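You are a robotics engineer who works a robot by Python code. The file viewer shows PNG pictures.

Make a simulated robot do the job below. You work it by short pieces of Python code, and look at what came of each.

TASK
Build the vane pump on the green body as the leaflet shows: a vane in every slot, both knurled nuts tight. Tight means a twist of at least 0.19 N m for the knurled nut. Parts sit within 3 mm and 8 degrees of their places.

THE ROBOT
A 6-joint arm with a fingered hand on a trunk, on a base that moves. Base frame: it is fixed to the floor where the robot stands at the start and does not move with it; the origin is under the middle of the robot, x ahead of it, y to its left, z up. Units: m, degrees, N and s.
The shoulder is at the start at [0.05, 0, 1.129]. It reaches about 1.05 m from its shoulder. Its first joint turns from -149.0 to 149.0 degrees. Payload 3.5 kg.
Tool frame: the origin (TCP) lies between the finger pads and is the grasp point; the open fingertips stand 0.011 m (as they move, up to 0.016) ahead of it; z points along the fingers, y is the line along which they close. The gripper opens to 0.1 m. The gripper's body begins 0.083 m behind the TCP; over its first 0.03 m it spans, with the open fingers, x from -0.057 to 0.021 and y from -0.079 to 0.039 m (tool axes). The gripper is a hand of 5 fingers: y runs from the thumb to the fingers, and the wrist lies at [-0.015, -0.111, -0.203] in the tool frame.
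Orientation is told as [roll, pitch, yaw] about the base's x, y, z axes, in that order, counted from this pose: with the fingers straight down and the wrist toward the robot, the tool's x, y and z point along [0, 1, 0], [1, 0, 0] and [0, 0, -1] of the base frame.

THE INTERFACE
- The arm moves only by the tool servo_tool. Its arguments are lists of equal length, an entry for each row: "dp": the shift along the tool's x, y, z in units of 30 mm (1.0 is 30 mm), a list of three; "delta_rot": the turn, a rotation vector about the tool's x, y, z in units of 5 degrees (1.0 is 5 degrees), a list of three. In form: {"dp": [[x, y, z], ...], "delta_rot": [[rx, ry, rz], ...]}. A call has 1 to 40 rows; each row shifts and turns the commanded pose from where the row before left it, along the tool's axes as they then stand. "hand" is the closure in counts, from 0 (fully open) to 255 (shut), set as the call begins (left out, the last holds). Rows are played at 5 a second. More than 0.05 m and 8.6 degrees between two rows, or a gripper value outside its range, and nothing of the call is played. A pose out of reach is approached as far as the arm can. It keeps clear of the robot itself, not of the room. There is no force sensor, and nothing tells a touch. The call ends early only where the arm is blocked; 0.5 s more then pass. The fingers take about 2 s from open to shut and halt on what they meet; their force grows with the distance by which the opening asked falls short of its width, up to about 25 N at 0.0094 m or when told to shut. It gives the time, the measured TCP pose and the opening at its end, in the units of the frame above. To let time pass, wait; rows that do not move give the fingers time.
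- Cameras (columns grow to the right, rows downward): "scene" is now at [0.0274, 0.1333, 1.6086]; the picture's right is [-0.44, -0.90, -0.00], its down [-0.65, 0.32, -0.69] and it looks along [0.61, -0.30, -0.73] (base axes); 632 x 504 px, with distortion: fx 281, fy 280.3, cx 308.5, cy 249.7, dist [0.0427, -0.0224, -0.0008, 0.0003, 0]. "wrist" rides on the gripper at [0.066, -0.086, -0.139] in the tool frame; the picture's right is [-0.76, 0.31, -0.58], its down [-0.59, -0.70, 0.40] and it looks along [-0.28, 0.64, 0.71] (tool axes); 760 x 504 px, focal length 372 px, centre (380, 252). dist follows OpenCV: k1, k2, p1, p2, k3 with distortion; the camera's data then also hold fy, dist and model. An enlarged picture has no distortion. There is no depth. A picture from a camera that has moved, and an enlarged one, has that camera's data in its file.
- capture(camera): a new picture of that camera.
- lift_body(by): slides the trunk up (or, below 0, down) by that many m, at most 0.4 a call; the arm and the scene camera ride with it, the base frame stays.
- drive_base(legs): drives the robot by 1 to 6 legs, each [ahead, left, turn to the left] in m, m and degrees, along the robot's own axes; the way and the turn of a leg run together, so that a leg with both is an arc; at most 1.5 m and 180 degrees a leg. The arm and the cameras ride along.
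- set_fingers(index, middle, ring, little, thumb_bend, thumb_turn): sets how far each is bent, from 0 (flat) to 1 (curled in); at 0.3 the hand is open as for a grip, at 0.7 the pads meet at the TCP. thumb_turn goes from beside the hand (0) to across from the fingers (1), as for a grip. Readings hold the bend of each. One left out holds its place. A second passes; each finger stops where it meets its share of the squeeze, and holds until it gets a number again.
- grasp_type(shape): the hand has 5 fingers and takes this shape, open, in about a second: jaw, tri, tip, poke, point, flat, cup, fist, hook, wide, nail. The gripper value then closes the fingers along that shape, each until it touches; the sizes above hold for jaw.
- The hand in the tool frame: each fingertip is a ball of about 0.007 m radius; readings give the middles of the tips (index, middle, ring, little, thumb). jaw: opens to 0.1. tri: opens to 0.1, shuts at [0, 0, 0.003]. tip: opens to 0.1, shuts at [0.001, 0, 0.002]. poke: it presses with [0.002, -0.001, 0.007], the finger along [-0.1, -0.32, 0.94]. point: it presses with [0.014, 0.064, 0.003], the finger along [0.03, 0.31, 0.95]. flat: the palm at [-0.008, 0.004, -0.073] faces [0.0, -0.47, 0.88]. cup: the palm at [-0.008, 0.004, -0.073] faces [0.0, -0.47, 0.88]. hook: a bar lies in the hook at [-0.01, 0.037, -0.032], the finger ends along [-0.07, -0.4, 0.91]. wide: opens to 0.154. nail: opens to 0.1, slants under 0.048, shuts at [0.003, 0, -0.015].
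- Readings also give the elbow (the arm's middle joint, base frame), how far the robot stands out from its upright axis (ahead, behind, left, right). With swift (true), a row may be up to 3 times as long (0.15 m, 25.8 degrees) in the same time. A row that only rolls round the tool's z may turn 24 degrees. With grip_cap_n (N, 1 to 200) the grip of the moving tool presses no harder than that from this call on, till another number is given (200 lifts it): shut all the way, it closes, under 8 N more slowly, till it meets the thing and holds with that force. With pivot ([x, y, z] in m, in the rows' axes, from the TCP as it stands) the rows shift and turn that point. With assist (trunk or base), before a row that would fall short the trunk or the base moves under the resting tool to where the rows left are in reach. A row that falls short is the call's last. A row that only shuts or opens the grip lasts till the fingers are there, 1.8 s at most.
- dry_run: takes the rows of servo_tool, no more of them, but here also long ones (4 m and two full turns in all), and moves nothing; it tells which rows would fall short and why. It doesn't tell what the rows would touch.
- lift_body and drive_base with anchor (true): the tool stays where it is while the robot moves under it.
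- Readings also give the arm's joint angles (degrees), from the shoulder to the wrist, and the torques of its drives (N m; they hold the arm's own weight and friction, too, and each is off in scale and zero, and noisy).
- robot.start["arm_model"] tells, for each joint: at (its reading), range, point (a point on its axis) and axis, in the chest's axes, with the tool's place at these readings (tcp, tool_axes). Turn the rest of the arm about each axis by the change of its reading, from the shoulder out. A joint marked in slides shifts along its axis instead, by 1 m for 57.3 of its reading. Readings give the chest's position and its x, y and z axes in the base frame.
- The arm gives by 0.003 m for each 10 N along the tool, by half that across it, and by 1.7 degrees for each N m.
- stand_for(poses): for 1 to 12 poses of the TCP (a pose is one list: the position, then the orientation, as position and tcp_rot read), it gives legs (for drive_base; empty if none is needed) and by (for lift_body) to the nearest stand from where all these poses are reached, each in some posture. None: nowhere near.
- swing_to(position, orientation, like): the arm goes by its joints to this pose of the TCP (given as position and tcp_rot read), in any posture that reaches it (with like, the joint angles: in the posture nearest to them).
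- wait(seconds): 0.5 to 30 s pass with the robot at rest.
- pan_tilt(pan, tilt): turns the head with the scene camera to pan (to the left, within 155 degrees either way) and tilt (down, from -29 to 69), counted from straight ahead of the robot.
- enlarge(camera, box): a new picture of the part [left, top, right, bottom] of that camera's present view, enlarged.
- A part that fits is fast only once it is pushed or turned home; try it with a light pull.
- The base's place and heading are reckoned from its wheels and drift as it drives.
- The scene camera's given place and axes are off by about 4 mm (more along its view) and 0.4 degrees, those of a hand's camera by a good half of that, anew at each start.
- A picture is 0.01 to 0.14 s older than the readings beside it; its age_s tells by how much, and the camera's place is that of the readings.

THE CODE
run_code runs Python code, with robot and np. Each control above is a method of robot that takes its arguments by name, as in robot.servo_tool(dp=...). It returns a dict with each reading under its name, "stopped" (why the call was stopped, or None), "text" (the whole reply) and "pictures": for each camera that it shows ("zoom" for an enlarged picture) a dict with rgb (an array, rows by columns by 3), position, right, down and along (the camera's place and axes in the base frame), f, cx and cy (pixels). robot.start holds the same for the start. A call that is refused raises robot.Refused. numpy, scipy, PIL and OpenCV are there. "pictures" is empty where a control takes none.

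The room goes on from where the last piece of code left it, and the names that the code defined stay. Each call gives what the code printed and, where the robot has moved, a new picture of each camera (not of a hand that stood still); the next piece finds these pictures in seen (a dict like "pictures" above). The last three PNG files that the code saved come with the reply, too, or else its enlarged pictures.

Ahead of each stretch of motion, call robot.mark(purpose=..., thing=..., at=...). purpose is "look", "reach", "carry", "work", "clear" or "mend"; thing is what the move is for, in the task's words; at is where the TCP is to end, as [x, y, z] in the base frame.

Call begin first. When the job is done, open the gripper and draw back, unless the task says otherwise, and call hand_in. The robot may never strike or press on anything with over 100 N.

Request:
begin()

```text
The code runs in /workdir/runs/start0.
time_s: 0.0
position: [0.4071, -0.4812, 1.2408]
tcp_rot: [0.0, 0.0, -0.1]
grip_width: 0.0999
shape: jaw
bend: [0.3, 0.3, 0.3, 0.3, 0.3, 0.98]
fingertips: [[0.0056, 0.0551, 0.0001], [-0.011, 0.0576, 0.0038], [-0.0284, 0.0572, -0.0001], [-0.0437, 0.053, -0.0215], [0.0001, -0.0579, 0.0032]]
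joint angles: [63.6, 119.7, 0.0, 9.0, 33.1, -99.4, -52.1]
joint torques: [-0.32, 20.95, 0.51, 11.91, 0.76, 0.66, 0.0]
elbow: [0.2587, -0.4178, 1.3965]
trunk travel left (down, up): [-0.624, 0.086]
robot x, y, heading: [0.0001, -0.0014, -0.3]
stands out: [0.478, 0.31, 0.31, 0.548]
chest position: [-0.0001, -0.0001, 1.1285]
chest axes: [[1.0, 0.0, -0.0001], [0.0, 1.0, 0.0005], [0.0001, -0.0005, 1.0]]
head pan, tilt: [-26.4, 46.7]
at 0 s; pictures: scene, wrist
```

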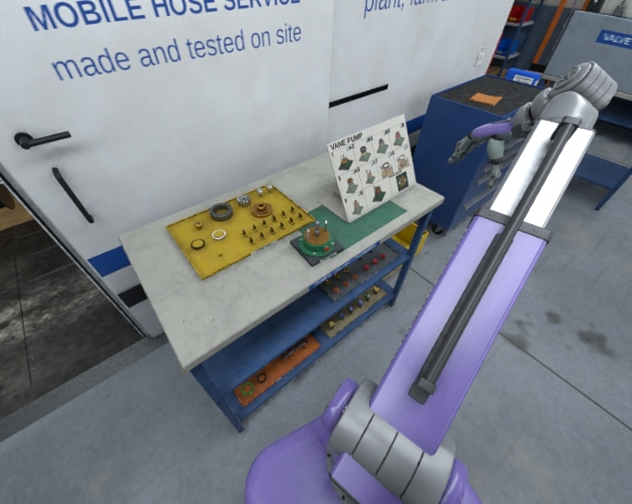

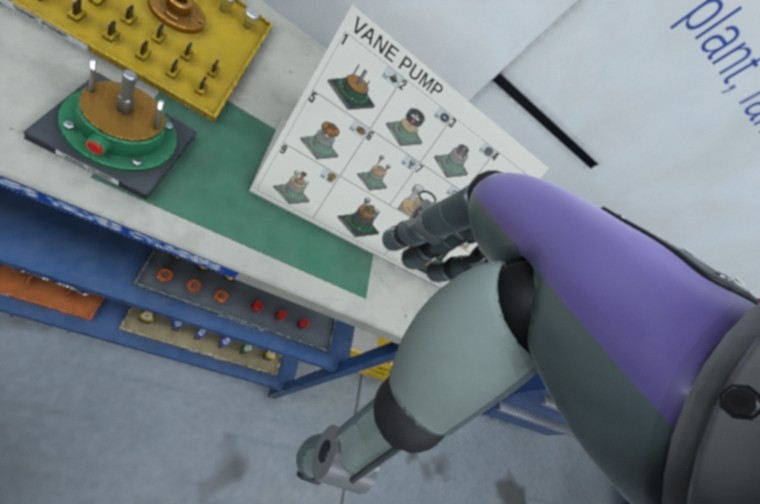

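```python
print(robot.start.keys())
print(robot.start['arm_model'])
for k,v in robot.start['pictures'].items():
    print(k,{a:b for a,b in v.items() if a!='rgb'})
r=robot.enlarge(camera='scene',box=[320,110,425,225])
r=robot.enlarge(camera='scene',box=[160,175,325,285])
r=robot.enlarge(camera='scene',box=[280,205,355,275])
```

```text
dict_keys(['stopped', 'text', 'time_s', 'position', 'tcp_rot', 'grip_width', 'shape', 'bend', 'fingertips', 'joint angles', 'joint torques', 'elbow', 'trunk travel left (down, up)', 'robot x, y, heading', 'stands out', 'chest position', 'chest axes', 'head pan, tilt', 'pictures', 'arm_model'])
{'at': [63.57, 119.67, 0.0, 8.96, 33.11, -99.35, -52.05], 'range': [[-147.0, 147.0], [38.0, 138.0], [0.0, 0.0], [0.0, 19.0], [-164.0, 164.0], [-115.0, 115.0], [-172.0, 172.0]], 'point': [[0.0499, 0.0005, -0.1297], [0.0499, 0.0006, 0.0003], [0.1891, -0.2795, 0.1787], [0.2573, -0.4166, 0.266], [0.2573, -0.4166, 0.266], [0.296, -0.4944, 0.3156], [0.3351, -0.4944, 0.2636]], 'axis': [[0.0001, -0.0005, -1.0], [-0.8955, -0.445, 0.0002], [0.0, 0.0, 0.0], [0.3867, -0.7779, 0.4954], [0.3867, -0.7779, 0.4954], [-0.6297, -0.6152, -0.4744], [0.602, -0.0004, -0.7985]], 'slides': [False, False, False, True, False, False, False], 'tcp': [0.4072, -0.4795, 0.1126], 'tool_axes': [[0.0, 1.0, -0.0005], [1.0, 0.0, 0.0002], [0.0002, -0.0005, -1.0]]}
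scene {'position': array([0.0274, 0.1333, 1.6086]), 'right': array([-4.442e-01, -8.959e-01, -4.000e-04]), 'down': array([-0.6525,  0.3239, -0.6851]), 'along': array([ 0.6139, -0.304 , -0.7285]), 'f': 281.0, 'cx': 308.5, 'cy': 249.7, 'fy': 280.3, 'dist': array([ 0.0427, -0.0224, -0.0008,  0.0003,  0.    ]), 'model': 'radial', 'age_s': 0.074}
wrist {'position': array([ 0.3226, -0.4143,  1.379 ]), 'right': array([ 0.3071, -0.7577,  0.5758]), 'down': array([-0.7037, -0.5882, -0.3986]), 'along': array([ 0.6408, -0.2827, -0.7138]), 'f': 371.9, 'cx': 380.0, 'cy': 252.0, 'age_s': 0.083}
at 0 s; pictures: 002_zoom.png, 003_zoom.png, 004_zoom.png
```

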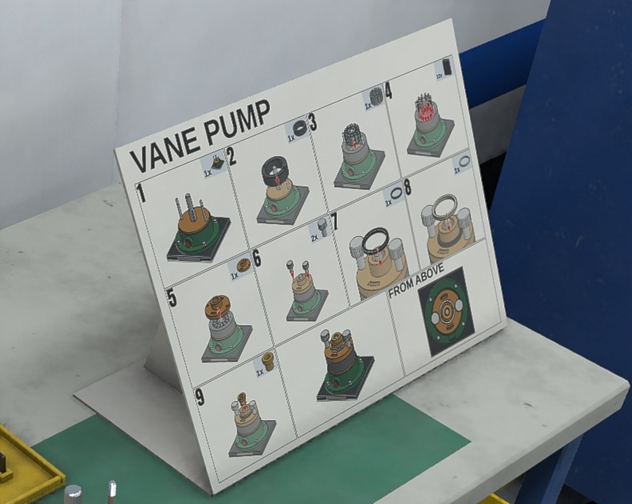

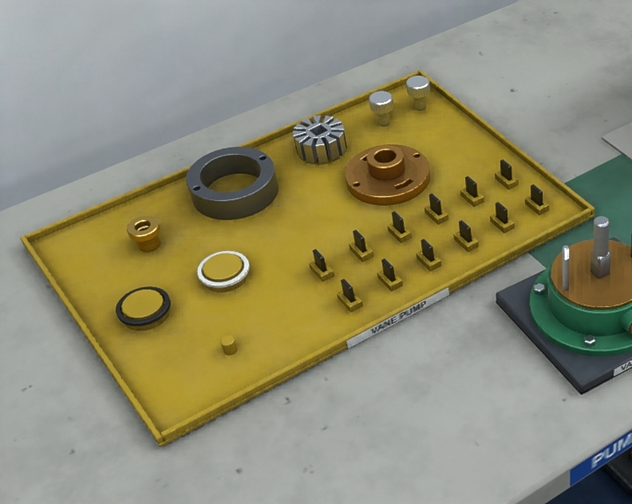

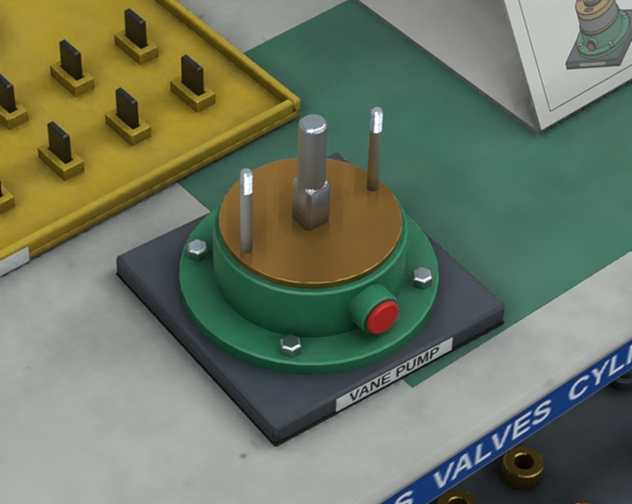

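```python
from PIL import Image
def zoom(cam,box,name=None,scale=1):
    r=robot.enlarge(camera=cam,box=[int(b) for b in box])
    p=r['pictures']['zoom']
    if name:
        im=Image.fromarray(p['rgb'])
        if scale!=1: im=im.resize((int(im.width*scale),int(im.height*scale)),Image.LANCZOS)
        im.save(name)
    return p
p=zoom('wrist',[310,25,440,150],'a.png',1.5)
p=zoom('wrist',[400,90,530,200],'b.png',1.5)
p=zoom('wrist',[260,110,440,250],'c.png',1.5)
print({a:b for a,b in p.items() if a!='rgb'}, p['rgb'].shape)
```

```text
{'position': array([ 0.3226, -0.4143,  1.379 ]), 'right': array([ 0.3071, -0.7577,  0.5758]), 'down': array([-0.7037, -0.5882, -0.3986]), 'along': array([ 0.6408, -0.2827, -0.7138]), 'f': 1338.7, 'cx': 488.0, 'cy': 511.2, 'age_s': 0.083} (504, 760, 3)
at 0 s; pictures: a.png, b.png, c.png
```

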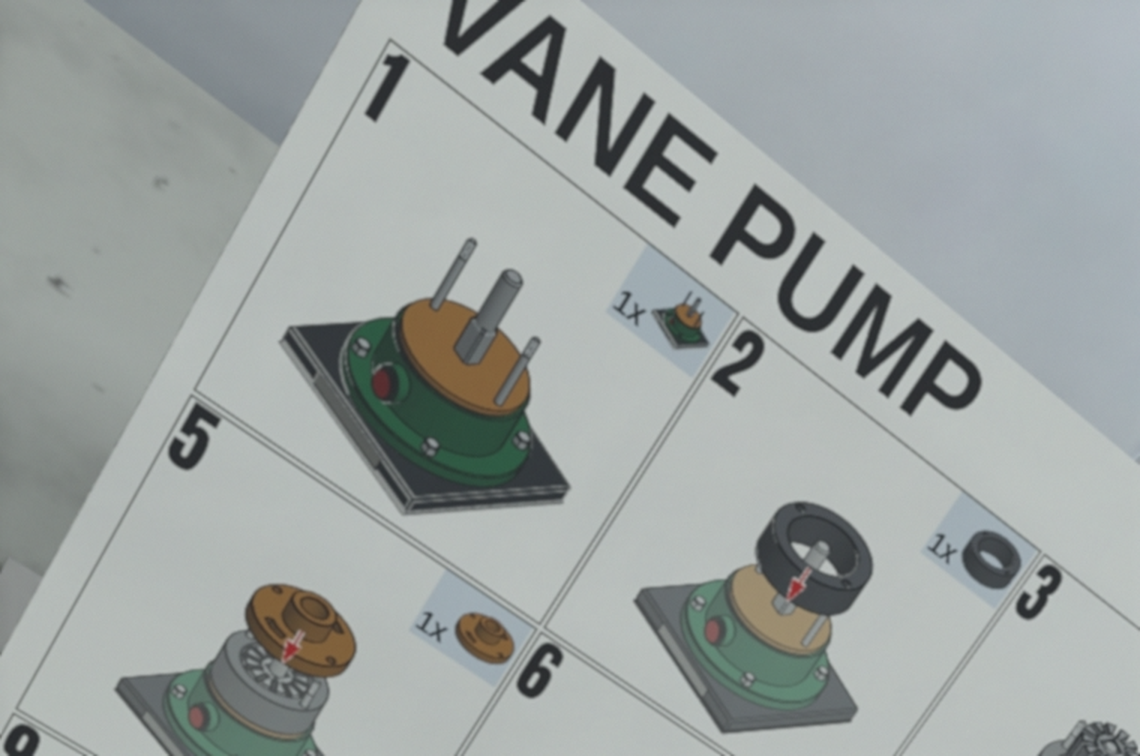

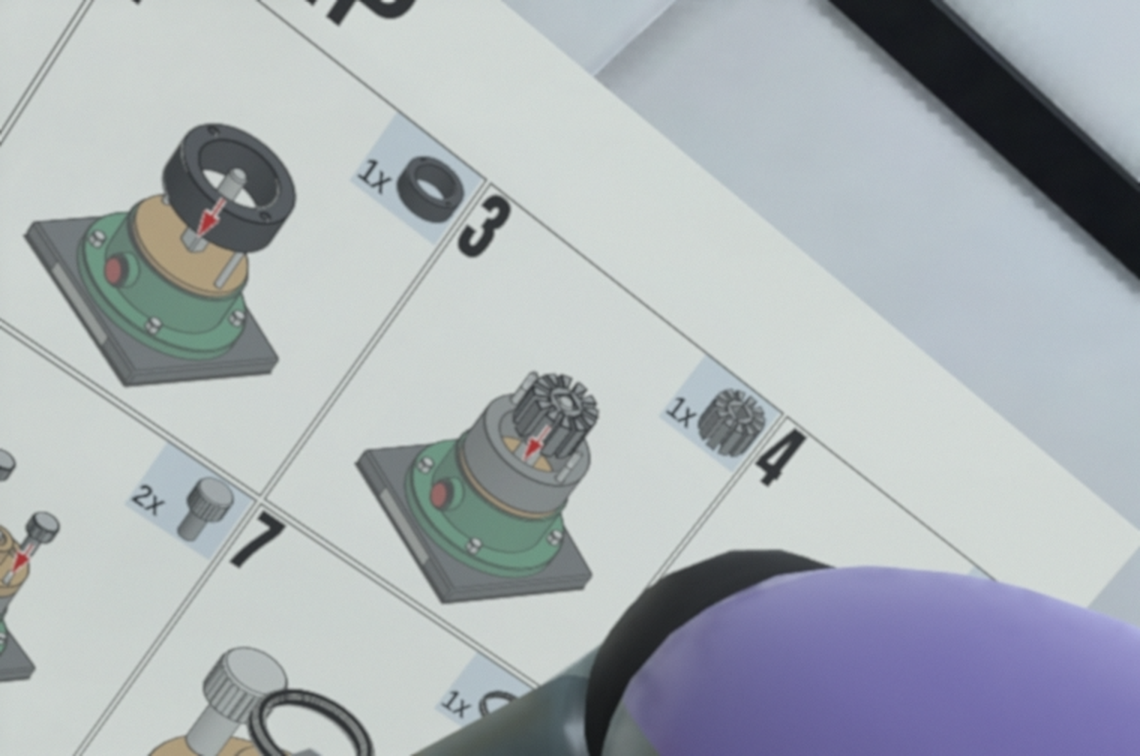

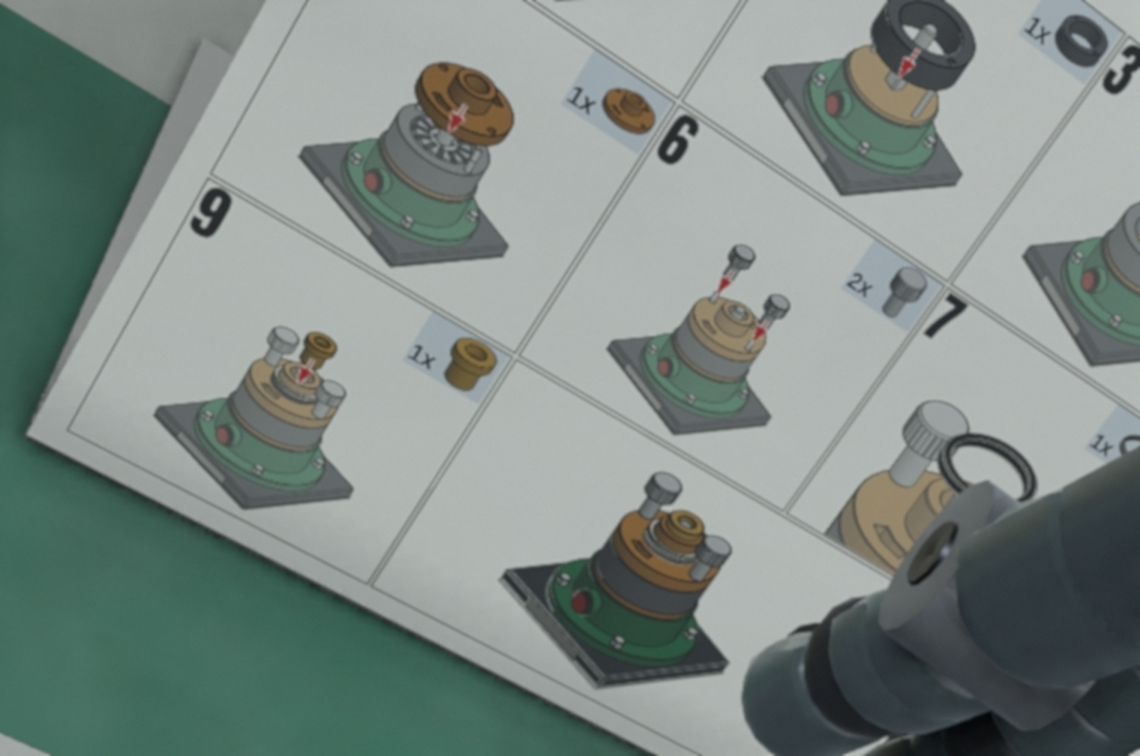

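```python
p=zoom('scene',[365,115,425,165],'a.png',1.6)
p=zoom('scene',[365,150,425,200],'b.png',1.6)
p=zoom('scene',[340,165,400,220],'c.png',1.6)
print({a:b for a,b in p.items() if a!='rgb'}, p['rgb'].shape)
```

```text
{'position': array([0.0274, 0.1333, 1.6086]), 'right': array([-4.442e-01, -8.959e-01, -4.000e-04]), 'down': array([-0.6525,  0.3239, -0.6851]), 'along': array([ 0.6139, -0.304 , -0.7285]), 'f': 2579.4, 'cx': -245.9, 'cy': 775.7, 'age_s': 0.074} (504, 632, 3)
at 0 s; pictures: a.png, b.png, c.png
```

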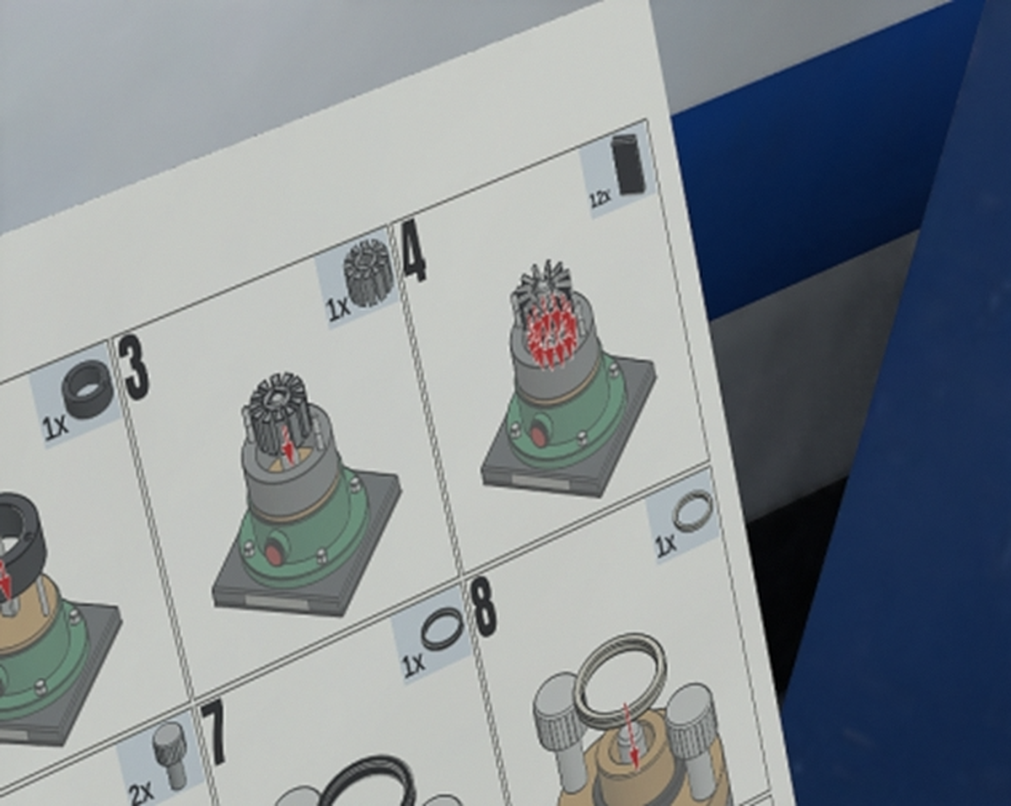

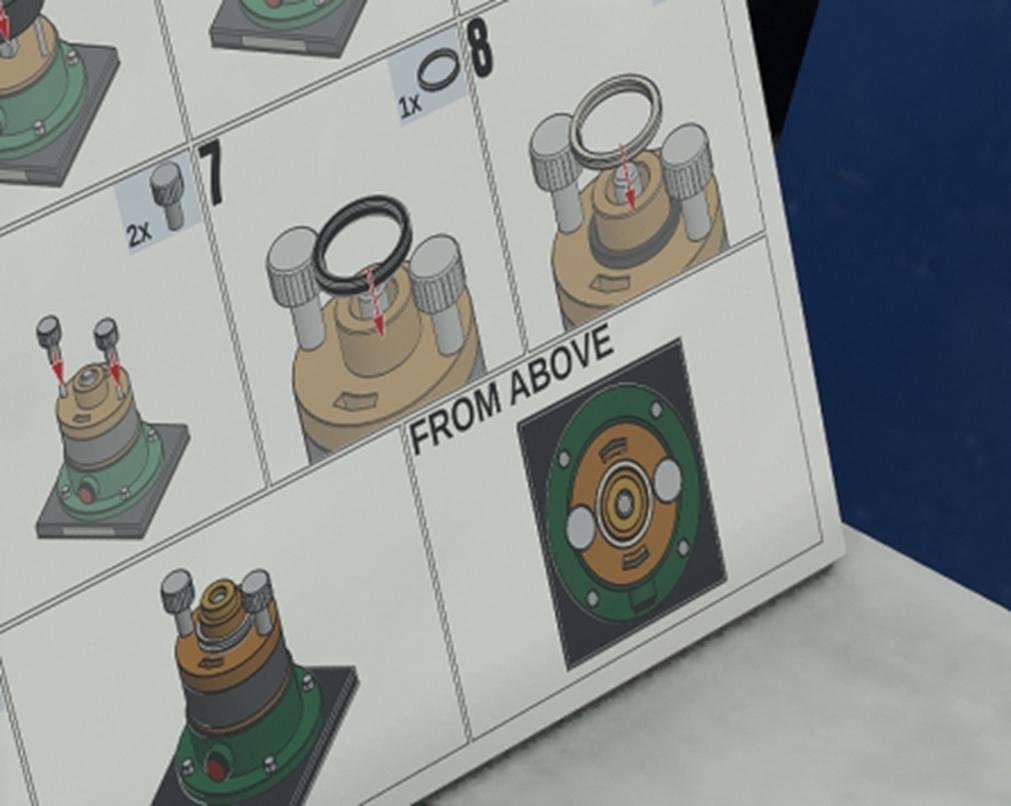

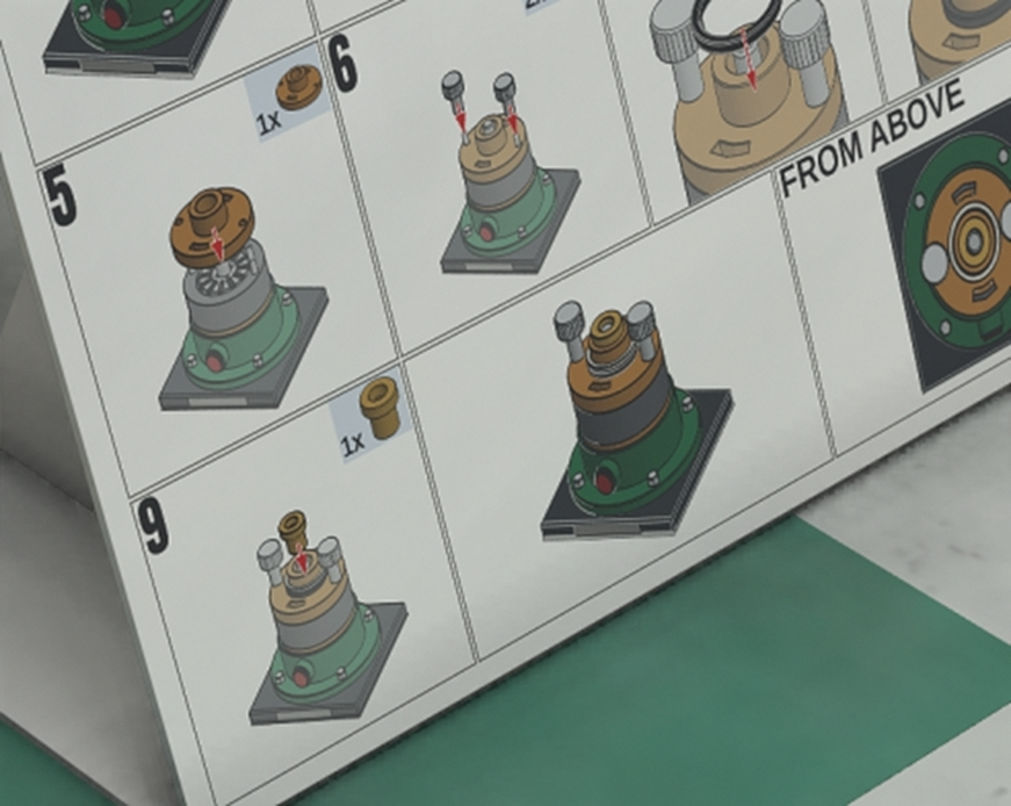

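```python
S={}
S['ring']=zoom('scene',[200,192,260,232],'a.png',1.6)
S['cover']=zoom('scene',[235,180,290,225],'b.png',1.6)
S['small']=zoom('scene',[180,215,245,270],'c.png',1.6)
```

```text
at 0 s; pictures: a.png, b.png, c.png
```

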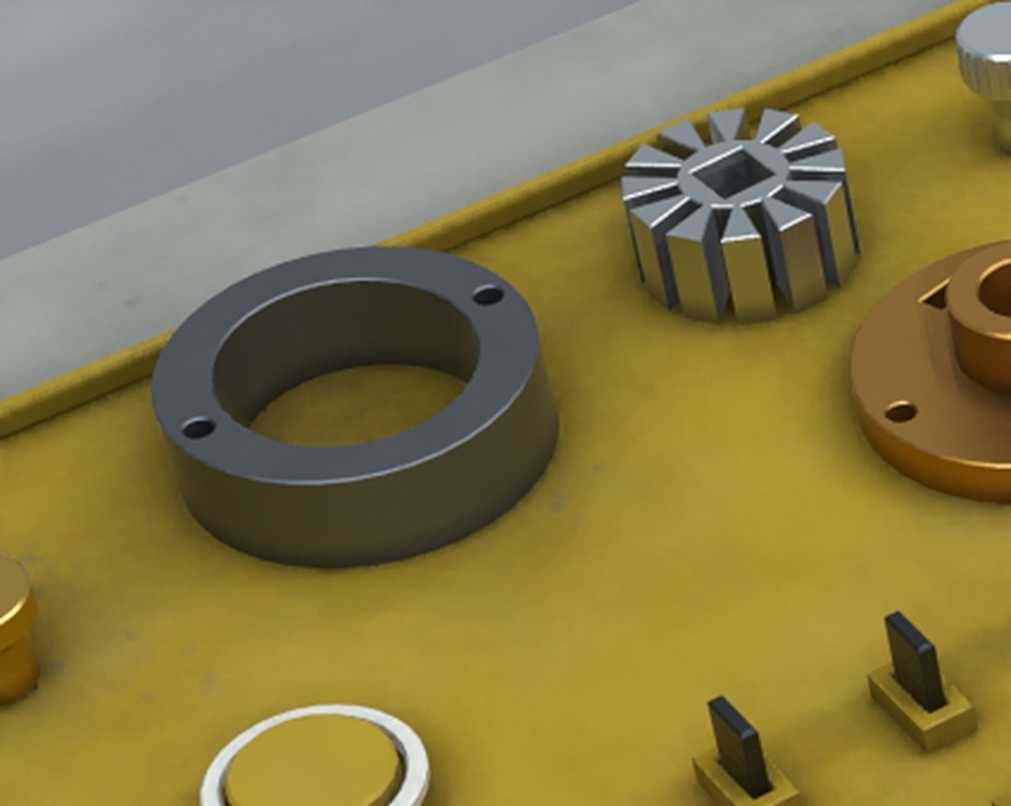

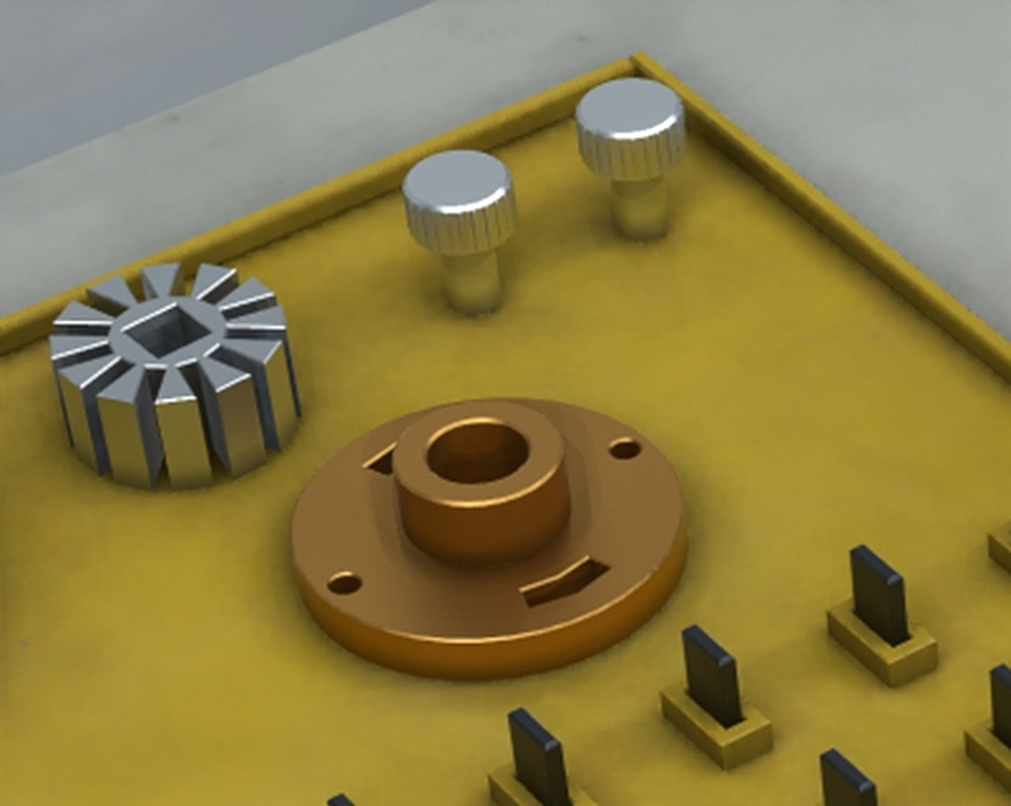

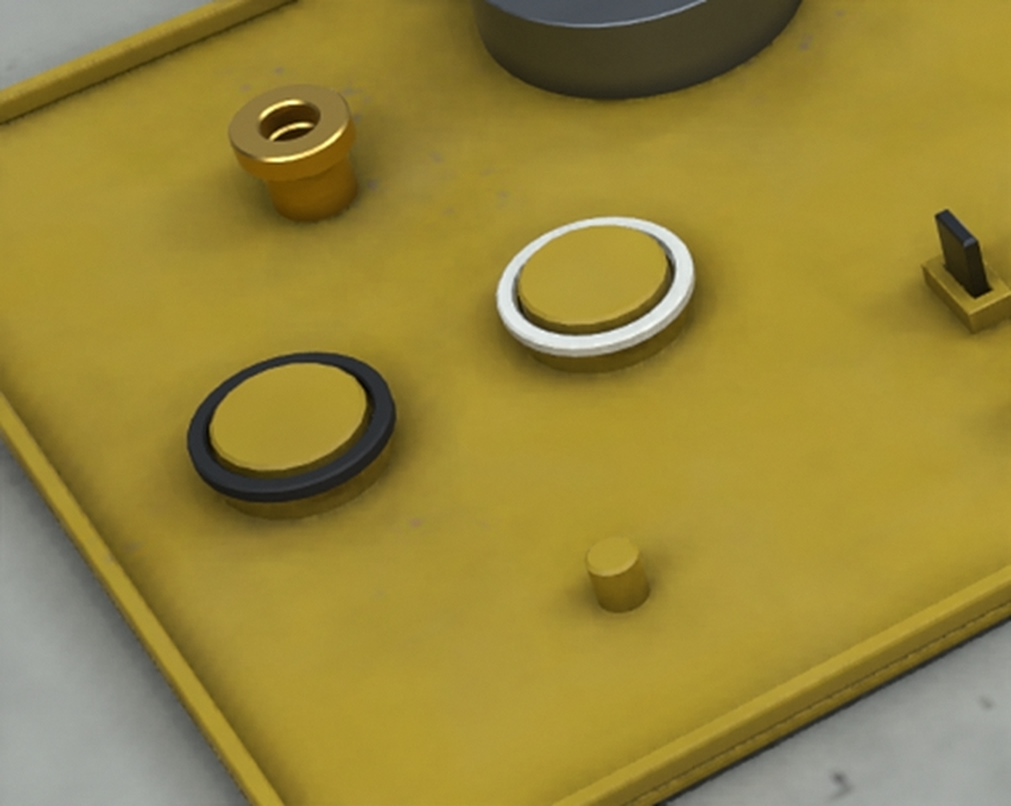

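```python
S['vanes']=zoom('scene',[236,200,312,252],'a.png',1.6)
S['body']=zoom('scene',[288,214,348,268],'b.png',1.6)
W={}
W['body']=zoom('wrist',[40,45,200,185],'c.png',1.5)
```

```text
at 0 s; pictures: a.png, b.png, c.png
```

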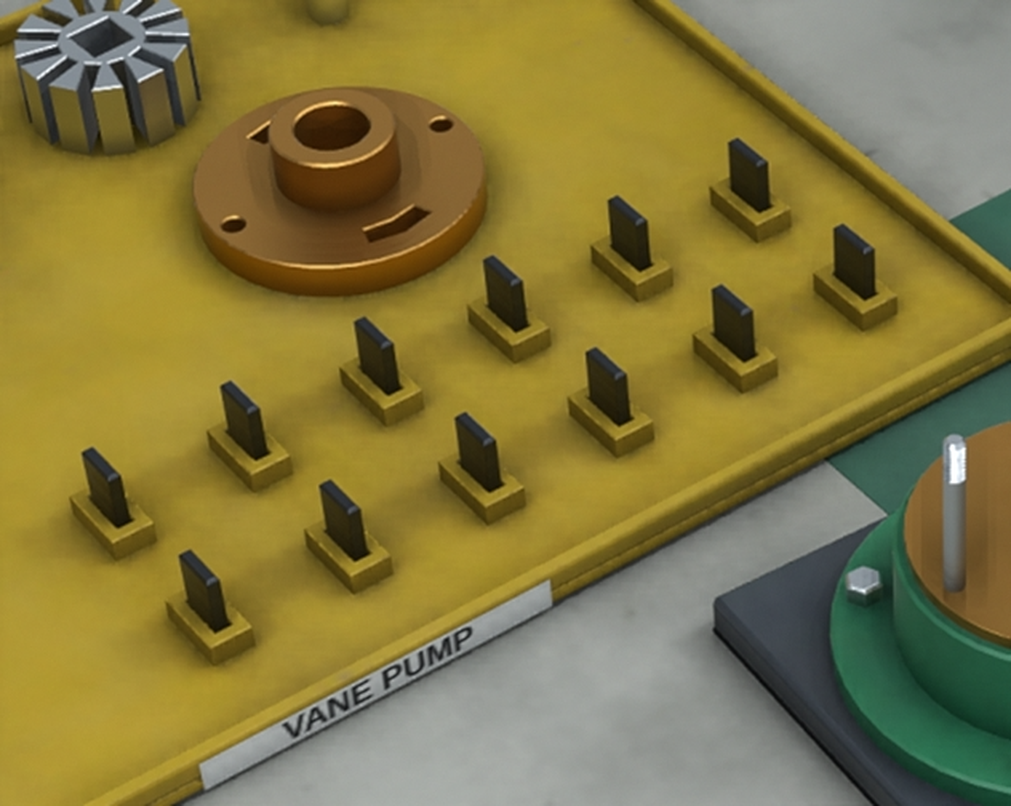

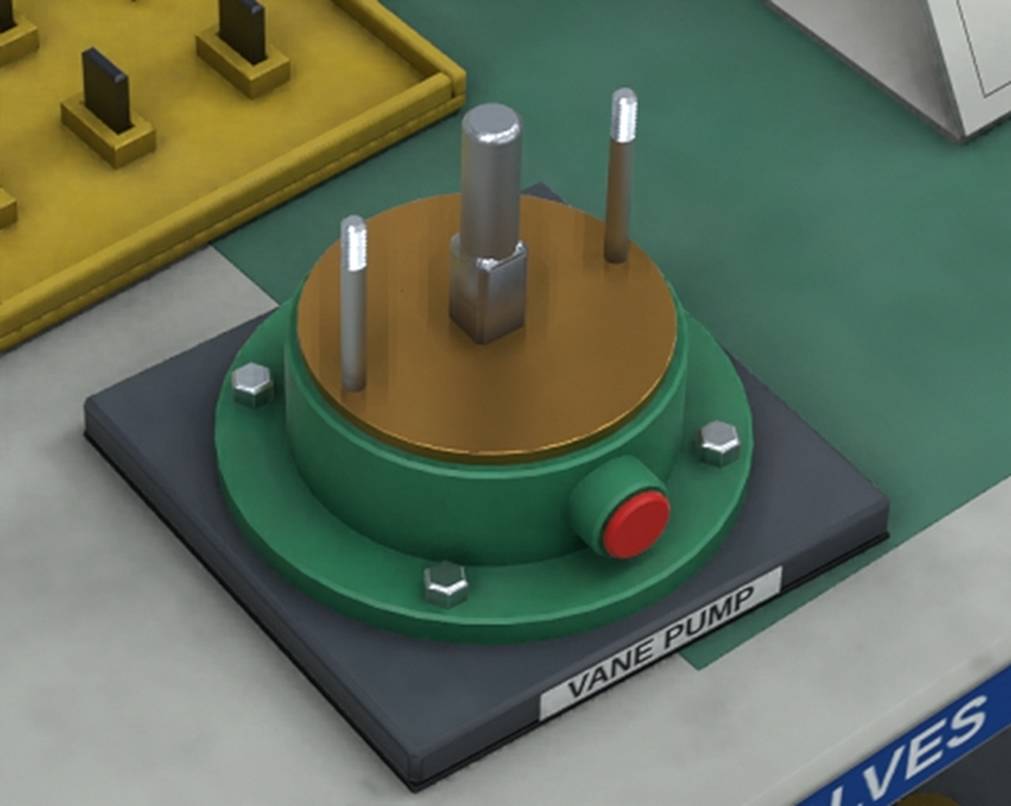

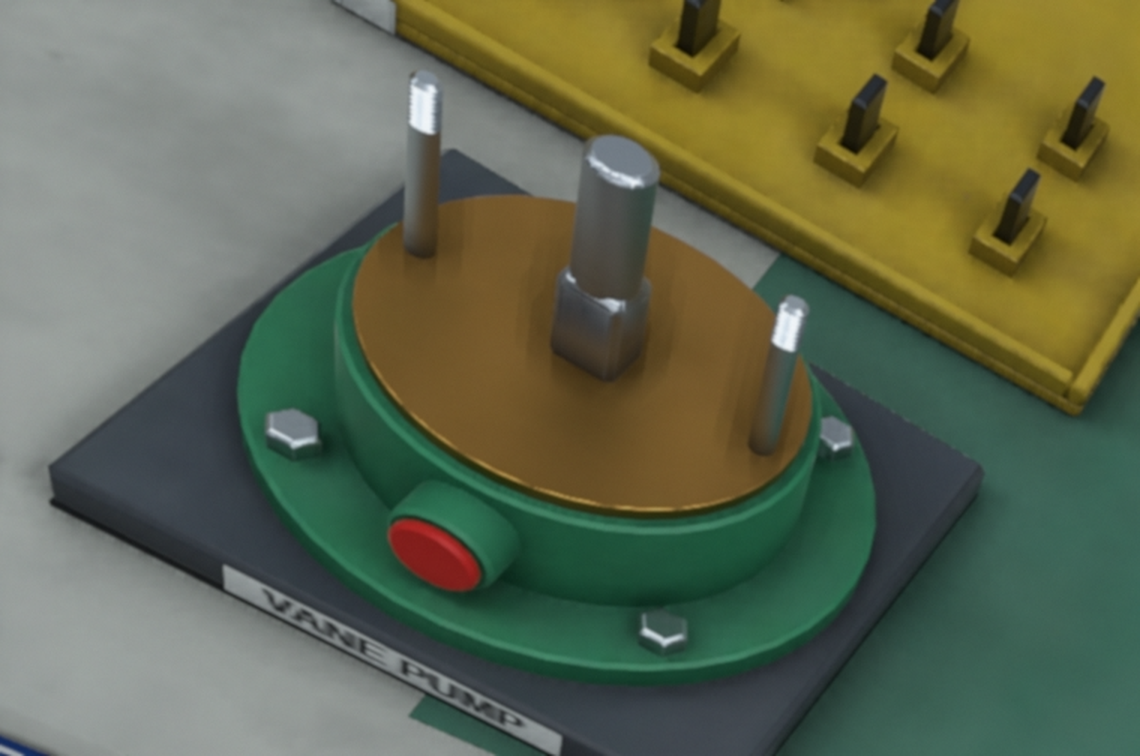

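```python
import cv2
from scipy.spatial.transform import Rotation as Rot
from scipy.optimize import least_squares
np.set_printoptions(precision=4,suppress=True,linewidth=150)
def ray(p,u,v,s=1):
    u=u/s; v=v/s
    x=(u-p['cx'])/p['f']; y=(v-p['cy'])/p.get('fy',p['f'])
    if 'dist' in p and p['dist'] is not None:
        K=np.array([[p['f'],0,p['cx']],[0,p.get('fy',p['f']),p['cy']],[0,0,1]])
        x,y=cv2.undistortPoints(np.array([[[u,v]]],float),K,np.array(p['dist']))[0,0]
    d=x*np.array(p['right'])+y*np.array(p['down'])+np.array(p['along'])
    return np.array(p['position']),d/np.linalg.norm(d)
def tri(*rays):
    A=np.zeros((3,3));b=np.zeros(3)
    for o,d in rays:
        M=np.eye(3)-np.outer(d,d);A+=M;b+=M@o
    X=np.linalg.solve(A,b)
    return X,[round(1000*np.linalg.norm(np.cross(X-o,d)),2) for o,d in rays]
def onz(p,u,v,z,s=1):
    o,d=ray(p,u,v,s); return o+d*(z-o[2])/d[2]
def proj(p,X,s=1):
    X=np.atleast_2d(X)-np.array(p['position'])
    z=X@np.array(p['along'])
    x=X@np.array(p['right'])/z; y=X@np.array(p['down'])/z
    if 'dist' in p and p['dist'] is not None:
        k1,k2,p1,p2,k3=p['dist']; r2=x*x+y*y; f=1+k1*r2+k2*r2*r2+k3*r2**3
        x,y=x*f+2*p1*x*y+p2*(r2+2*x*x), y*f+p1*(r2+2*y*y)+2*p2*x*y
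    return np.squeeze(np.stack([p['cx']+p['f']*x,p['cy']+p.get('fy',p['f'])*y],1))*s
pairs={'studL_top':((354,222),(425,80)),'studR_top':((624,95),(793,303)),'shaft_top':((492,121),(621,159)),
'studL_base':((353,385),(421,249)),'studR_base':((616,256),(765,446)),'boltFL':((446,577),(292,427)),'boltFR':((718,436),(663,627)),
'cornerFL':((414,757),(52,467)),'traycorner':((465,75),(1078,398)),'red':((636,523),(434,554))}
for k,(a,b) in pairs.items():
    print(k,*tri(ray(S['body'],*a,1.6),ray(W['body'],*b,1.5)))
```

```text
studL_top [ 0.637  -0.1657  0.9875] [np.float64(1.02), np.float64(1.02)]
studR_top [ 0.6477 -0.2388  0.9883] [np.float64(1.52), np.float64(1.52)]
shaft_top [ 0.6426 -0.2024  0.9983] [np.float64(1.2), np.float64(1.2)]
studL_base [ 0.6376 -0.1654  0.9374] [np.float64(1.45), np.float64(1.45)]
studR_base [ 0.6485 -0.2392  0.9386] [np.float64(2.06), np.float64(2.06)]
boltFL [ 0.5982 -0.1693  0.9094] [np.float64(1.59), np.float64(1.59)]
boltFR [ 0.61   -0.2468  0.9096] [np.float64(1.88), np.float64(1.88)]
cornerFL [ 0.5661 -0.1447  0.8936] [np.float64(2.01), np.float64(2.01)]
traycorner [ 0.7618 -0.2596  0.8976] [np.float64(0.34), np.float64(0.34)]
red [ 0.586  -0.211   0.9195] [np.float64(1.85), np.float64(1.85)]
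at 0 s; pictures: none, as the robot has not moved
```

```python
W['tray']=zoom('wrist',[110,0,280,115],'a.png',1.5)
W['tray2']=zoom('wrist',[0,0,170,115],'b.png',1.5)
S['all']=zoom('scene',[110,150,460,380],'c.png',1.6)
```

```text
at 0 s; pictures: a.png, b.png, c.png
```

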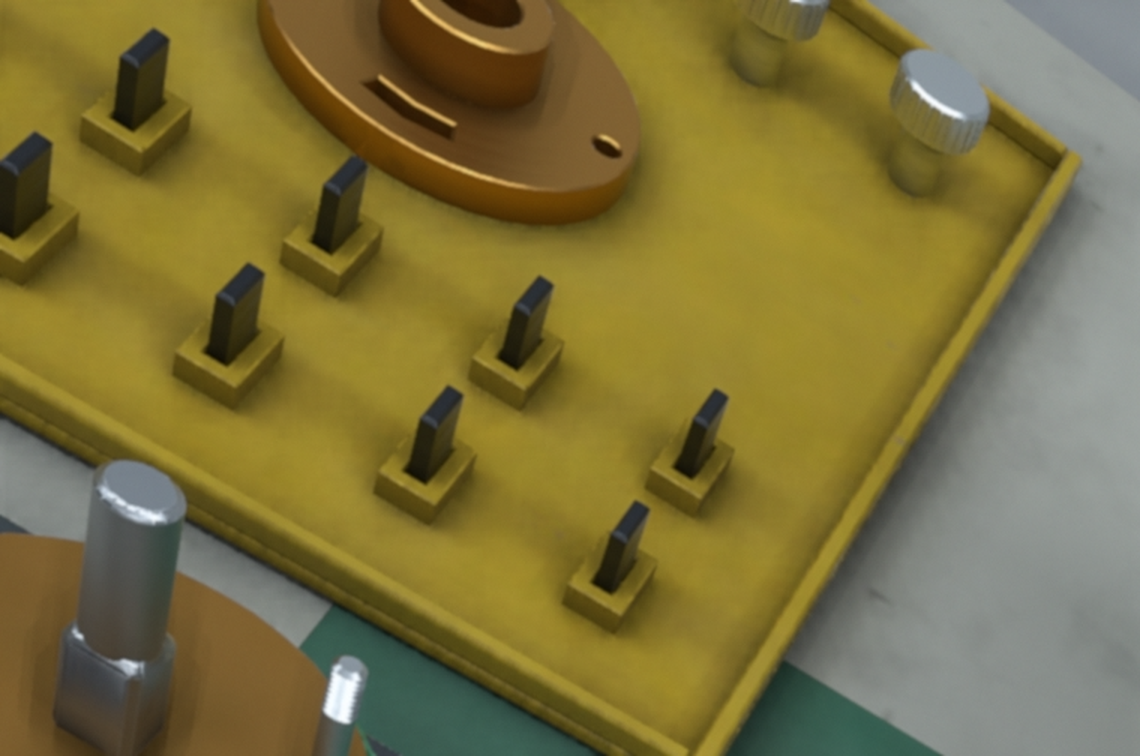

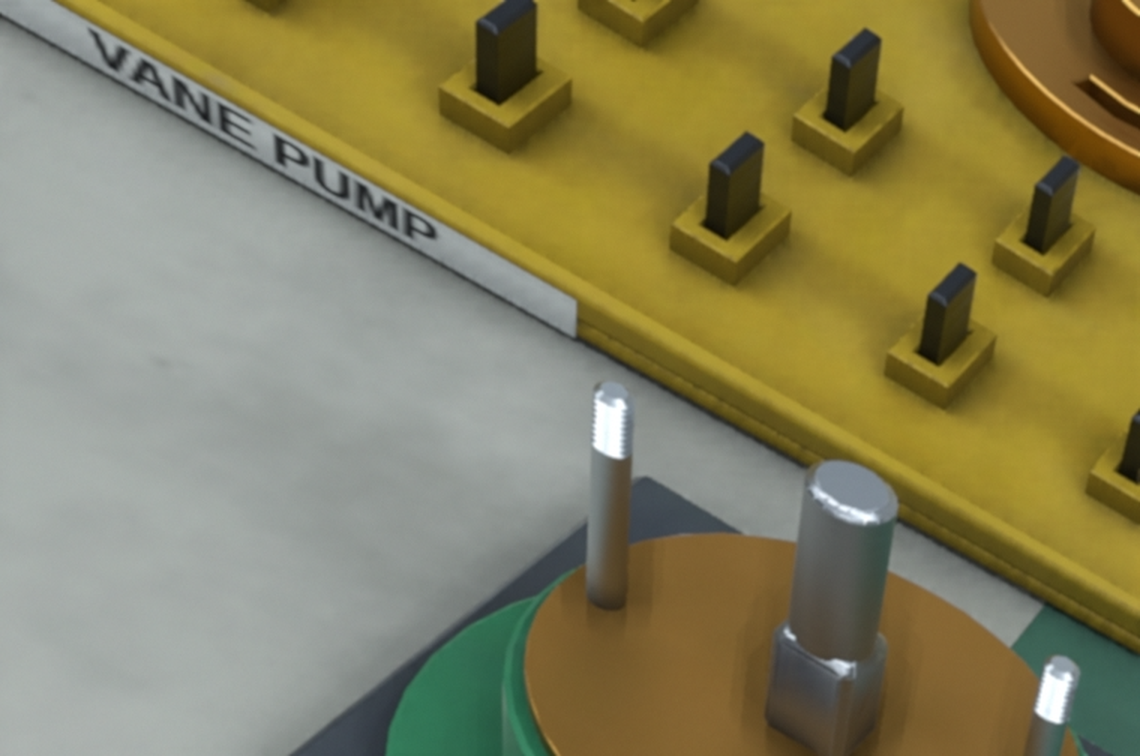

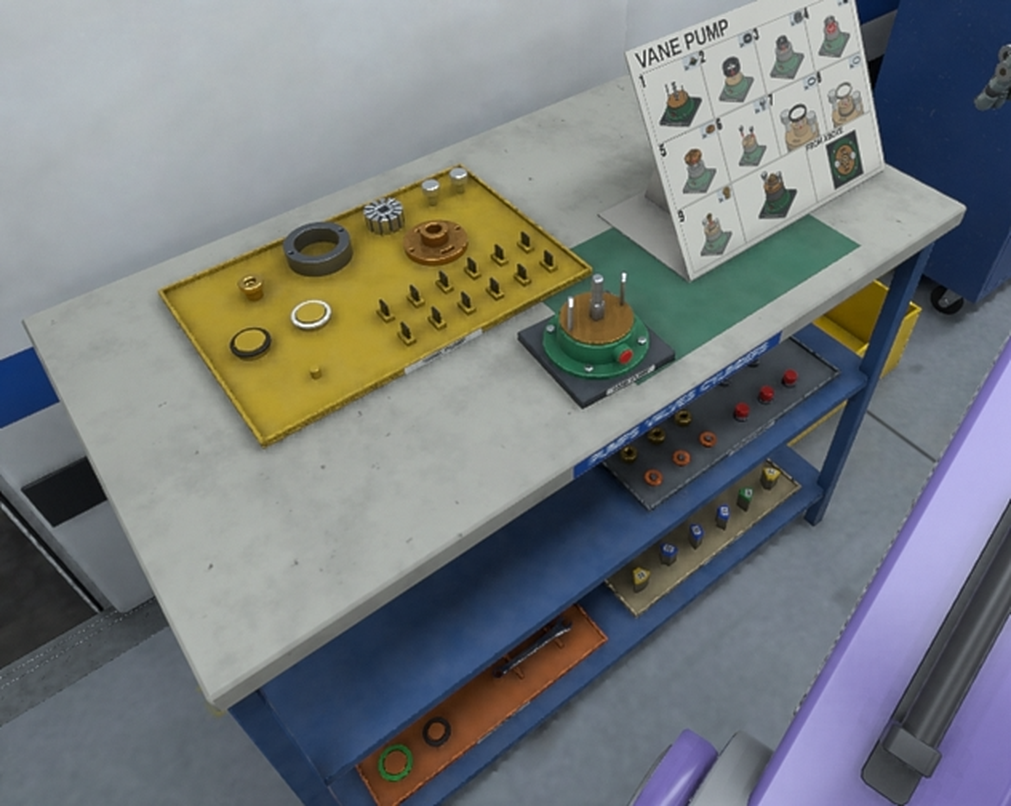

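```python
pairs={'vF6':((854,236),(635,518)),'vB6':((748,150),(713,404)),'vF5':((733,296),(444,402)),'vB5':((628,208),(538,291)),'vF4':((607,359),(240,279)),'vB4':((503,268),(348,171)),'vB3':((375,329),(145,44)),
 'coverholeR':((441,123),(607,146))}
for k,(a,b) in pairs.items():
    print(k,*tri(ray(S['vanes'],*a,1.6),ray(W['tray'],*b,1.5)))
print('nutR top',*tri(ray(S['cover'],630,107,1.6),ray(W['tray'],944,84,1.5)))
print('nutR base',*tri(ray(S['cover'],641,224,1.6),ray(W['tray'],912,175,1.5)))
print('nutL base',*tri(ray(S['cover'],473,297,1.6),ray(W['tray'],757,65,1.5)))
print('tray far corner',*tri(ray(S['cover'],638,56,1.6),ray(W['tray'],1078,157,1.5)))
zt=0.889
for n,(p,u,v,z) in {'ringhole1':(S['ring'],198,428,zt+.025),'ringhole2':(S['ring'],488,294,zt+.025),'rotor':(S['ring'],733,173,zt+.025),
 'bush':(S['small'],290,122,zt+.025),'white':(S['small'],594,278,zt+.012),'black':(S['small'],289,417,zt+.012),'coverholeL':(S['cover'],344,582,zt+.01),'coverholeR':(S['cover'],625,447,zt+.01),
 'tabFL':(S['all'],216,703,.884),'tabFR':(S['all'],966,208,.884),'tabBL':(S['all'],23,322,.884),'leafL':(S['all'],692,280,.884),'leafR':(S['all'],885,168,.884),'leafB':(S['all'],598,215,.884)}.items():
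    print(n,onz(p,u,v,z,1.6))
```

```text
vF6 [ 0.7988 -0.2129  0.9156] [np.float64(1.05), np.float64(1.05)]
vB6 [ 0.8475 -0.2013  0.9162] [np.float64(0.71), np.float64(0.71)]
vF5 [ 0.7891 -0.1704  0.9159] [np.float64(0.72), np.float64(0.72)]
vB5 [ 0.8392 -0.1592  0.9156] [np.float64(0.74), np.float64(0.74)]
vF4 [ 0.7797 -0.1279  0.9158] [np.float64(0.39), np.float64(0.39)]
vB4 [ 0.83   -0.1166  0.9152] [np.float64(0.43), np.float64(0.43)]
vB3 [ 0.8203 -0.0743  0.9154] [np.float64(0.07), np.float64(0.07)]
coverholeR [ 0.9153 -0.1292  0.903 ] [np.float64(0.19), np.float64(0.19)]
nutR top [ 1.0057 -0.1678  0.9265] [np.float64(0.84), np.float64(0.84)]
nutR base [ 1.0078 -0.1675  0.8934] [np.float64(0.24), np.float64(0.24)]
nutL base [ 0.9992 -0.1217  0.8925] [np.float64(0.26), np.float64(0.26)]
tray far corner [ 1.0653 -0.1897  0.8992] [np.float64(0.48), np.float64(0.48)]
ringhole1 [0.9497 0.091  0.914 ]
ringhole2 [0.9685 0.0187 0.914 ]
rotor [ 0.9884 -0.0469  0.914 ]
bush [0.9157 0.1508 0.914 ]
white [0.8393 0.0952 0.901 ]
black [0.8238 0.1731 0.901 ]
coverholeL [ 0.9032 -0.0581  0.899 ]
coverholeR [ 0.9208 -0.1308  0.899 ]
tabFL [0.4082 0.2903 0.884 ]
tabFR [ 0.6535 -0.8185  0.884 ]
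tabBL [1.0039 0.4242 0.884 ]
leafL [ 0.6963 -0.3753  0.884 ]
leafR [ 0.7862 -0.7821  0.884 ]
leafB [ 0.8777 -0.3292  0.884 ]
at 0 s; pictures: none, as the robot has not moved
```

```python
S['base']=zoom('scene',[190,300,490,504],'a.png',1.6)
sc=robot.start['pictures']['scene']
n=np.array([np.cos(np.radians(12.5)),np.sin(np.radians(12.5))]); t=np.array([-n[1],n[0]])
for nm,(u,v,z) in {'legFL':(240,432,0),'legFR':(392,306,0)}.items():
    X=onz(sc,u,v,z); print(nm,X,X[:2]@n,X[:2]@t)
for z in (0.1,0.2,0.3):
    print(z,[onz(sc,u,v,z)[:2] for u,v in [(245,500),(247,478),(258,455),(280,437),(310,423),(325,418)]])
poses=[[0.959,0.055,0.91,0,0,14],[0.988,-0.047,0.915,0,0,12],[1.006,-0.168,0.925,0,0,-15],[0.643,-0.202,0.96,0,0,8],[0.643,-0.202,0.97,0,0,-40],[0.643,-0.202,0.97,0,0,-120],[0.8475,-0.2013,0.915,0,0,-77.5],[0.824,0.173,0.9,0,0,0]]
print(robot.stand_for(poses=poses)['text'])
```

```text
legFL [0.4433 0.2977 0.    ] 0.49719179284333237 0.1947243527746048
legFR [ 0.6817 -0.8035  0.    ] 0.491626833830578 -0.9319945322997374
0.1 [array([0.1863, 0.3367]), array([0.2481, 0.3086]), array([0.3009, 0.2424]), array([0.3187, 0.1326]), array([ 0.3071, -0.0122]), array([ 0.294, -0.084])]
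0.2 [array([0.1757, 0.3232]), array([0.2334, 0.297 ]), array([0.2827, 0.2352]), array([0.2994, 0.1326]), array([ 0.2886, -0.0025]), array([ 0.2763, -0.0696])]
0.3 [array([0.1652, 0.3097]), array([0.2188, 0.2853]), array([0.2646, 0.228 ]), array([0.2801, 0.1327]), array([0.27  , 0.0071]), array([ 0.2586, -0.0552])]
legs: [[0.15, 0.075, 0.0], [0.0, 0.0, 15.0]]
by: -0.2
at 0 s; pictures: scene, wrist, a.png
```

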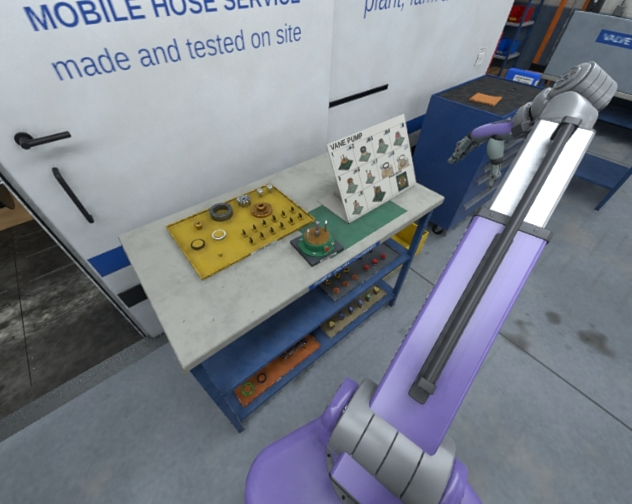

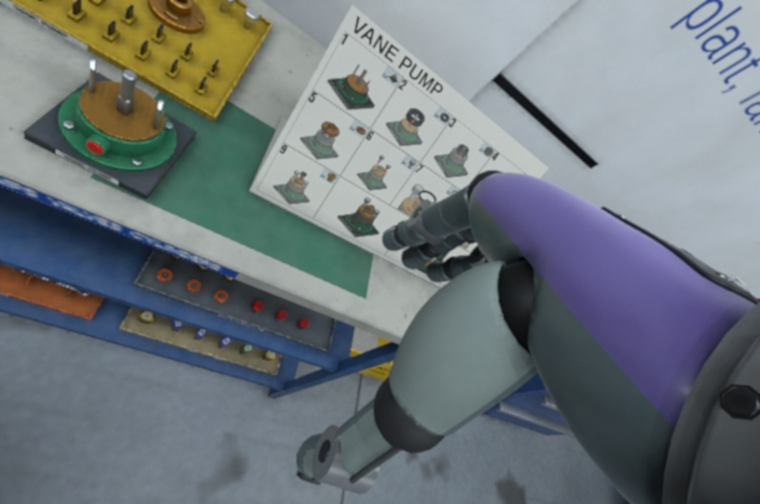

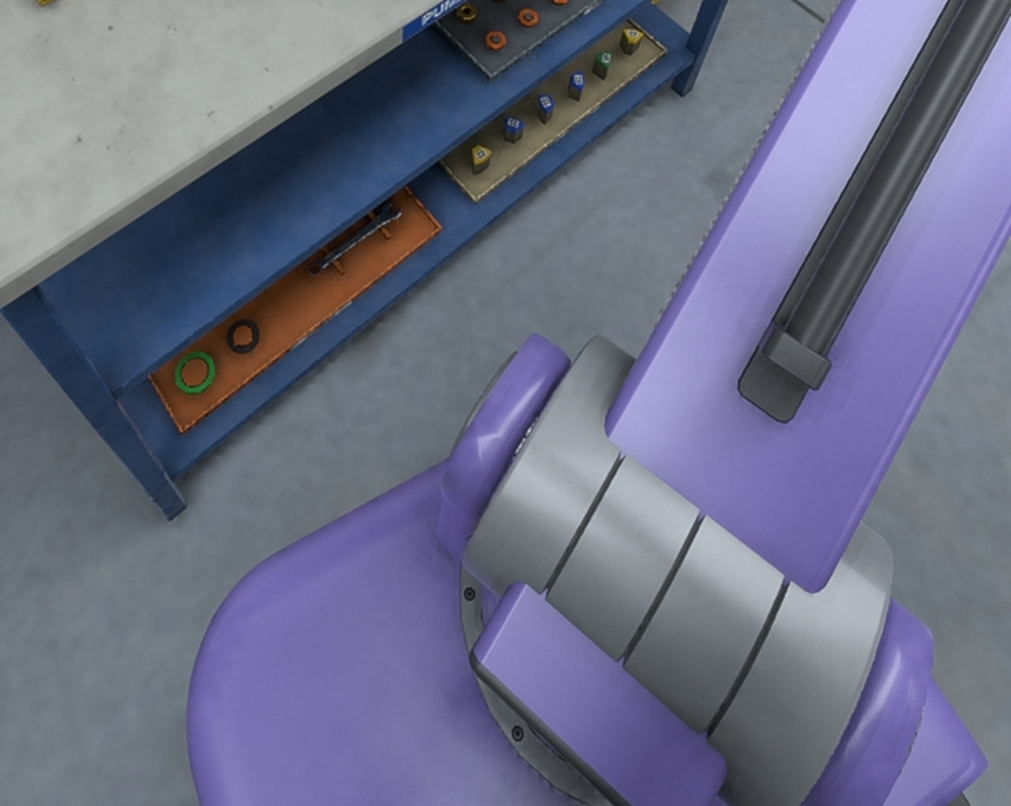

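```python
robot.mark(purpose='reach',thing='dark ring (drive to the stand at the bench)',at=[0.61,-0.225,1.24])
r=robot.drive_base(legs=[[0.124,0.143,12.5]])
print(r['text'])
```

```text
time_s: 1.8
position: [0.6136, -0.2208, 1.2415]
tcp_rot: [0.2, 0.0, 12.8]
grip_width: 0.0999
shape: jaw
bend: [0.3, 0.3, 0.3, 0.3, 0.3, 0.98]
fingertips: [[0.0056, 0.0551, 0.0001], [-0.011, 0.0576, 0.0038], [-0.0284, 0.0572, -0.0001], [-0.0437, 0.053, -0.0215], [0.0001, -0.0579, 0.0032]]
joint angles: [63.6, 119.7, 0.0, 8.9, 33.1, -99.4, -52.0]
joint torques: [0.13, 20.7, 0.73, 11.7, 0.7, 0.65, 0.02]
elbow: [0.4536, -0.1924, 1.3939]
trunk travel left (down, up): [-0.624, 0.086]
robot x, y, heading: [0.1116, 0.1575, 12.8]
stands out: [0.478, 0.341, 0.31, 0.548]
chest position: [0.1099, 0.1559, 1.1286]
chest axes: [[0.9752, 0.2213, -0.0001], [-0.2213, 0.9752, 0.0005], [0.0002, -0.0005, 1.0]]
head pan, tilt: [-26.4, 46.7]
at 2 s; pictures: scene, wrist
```

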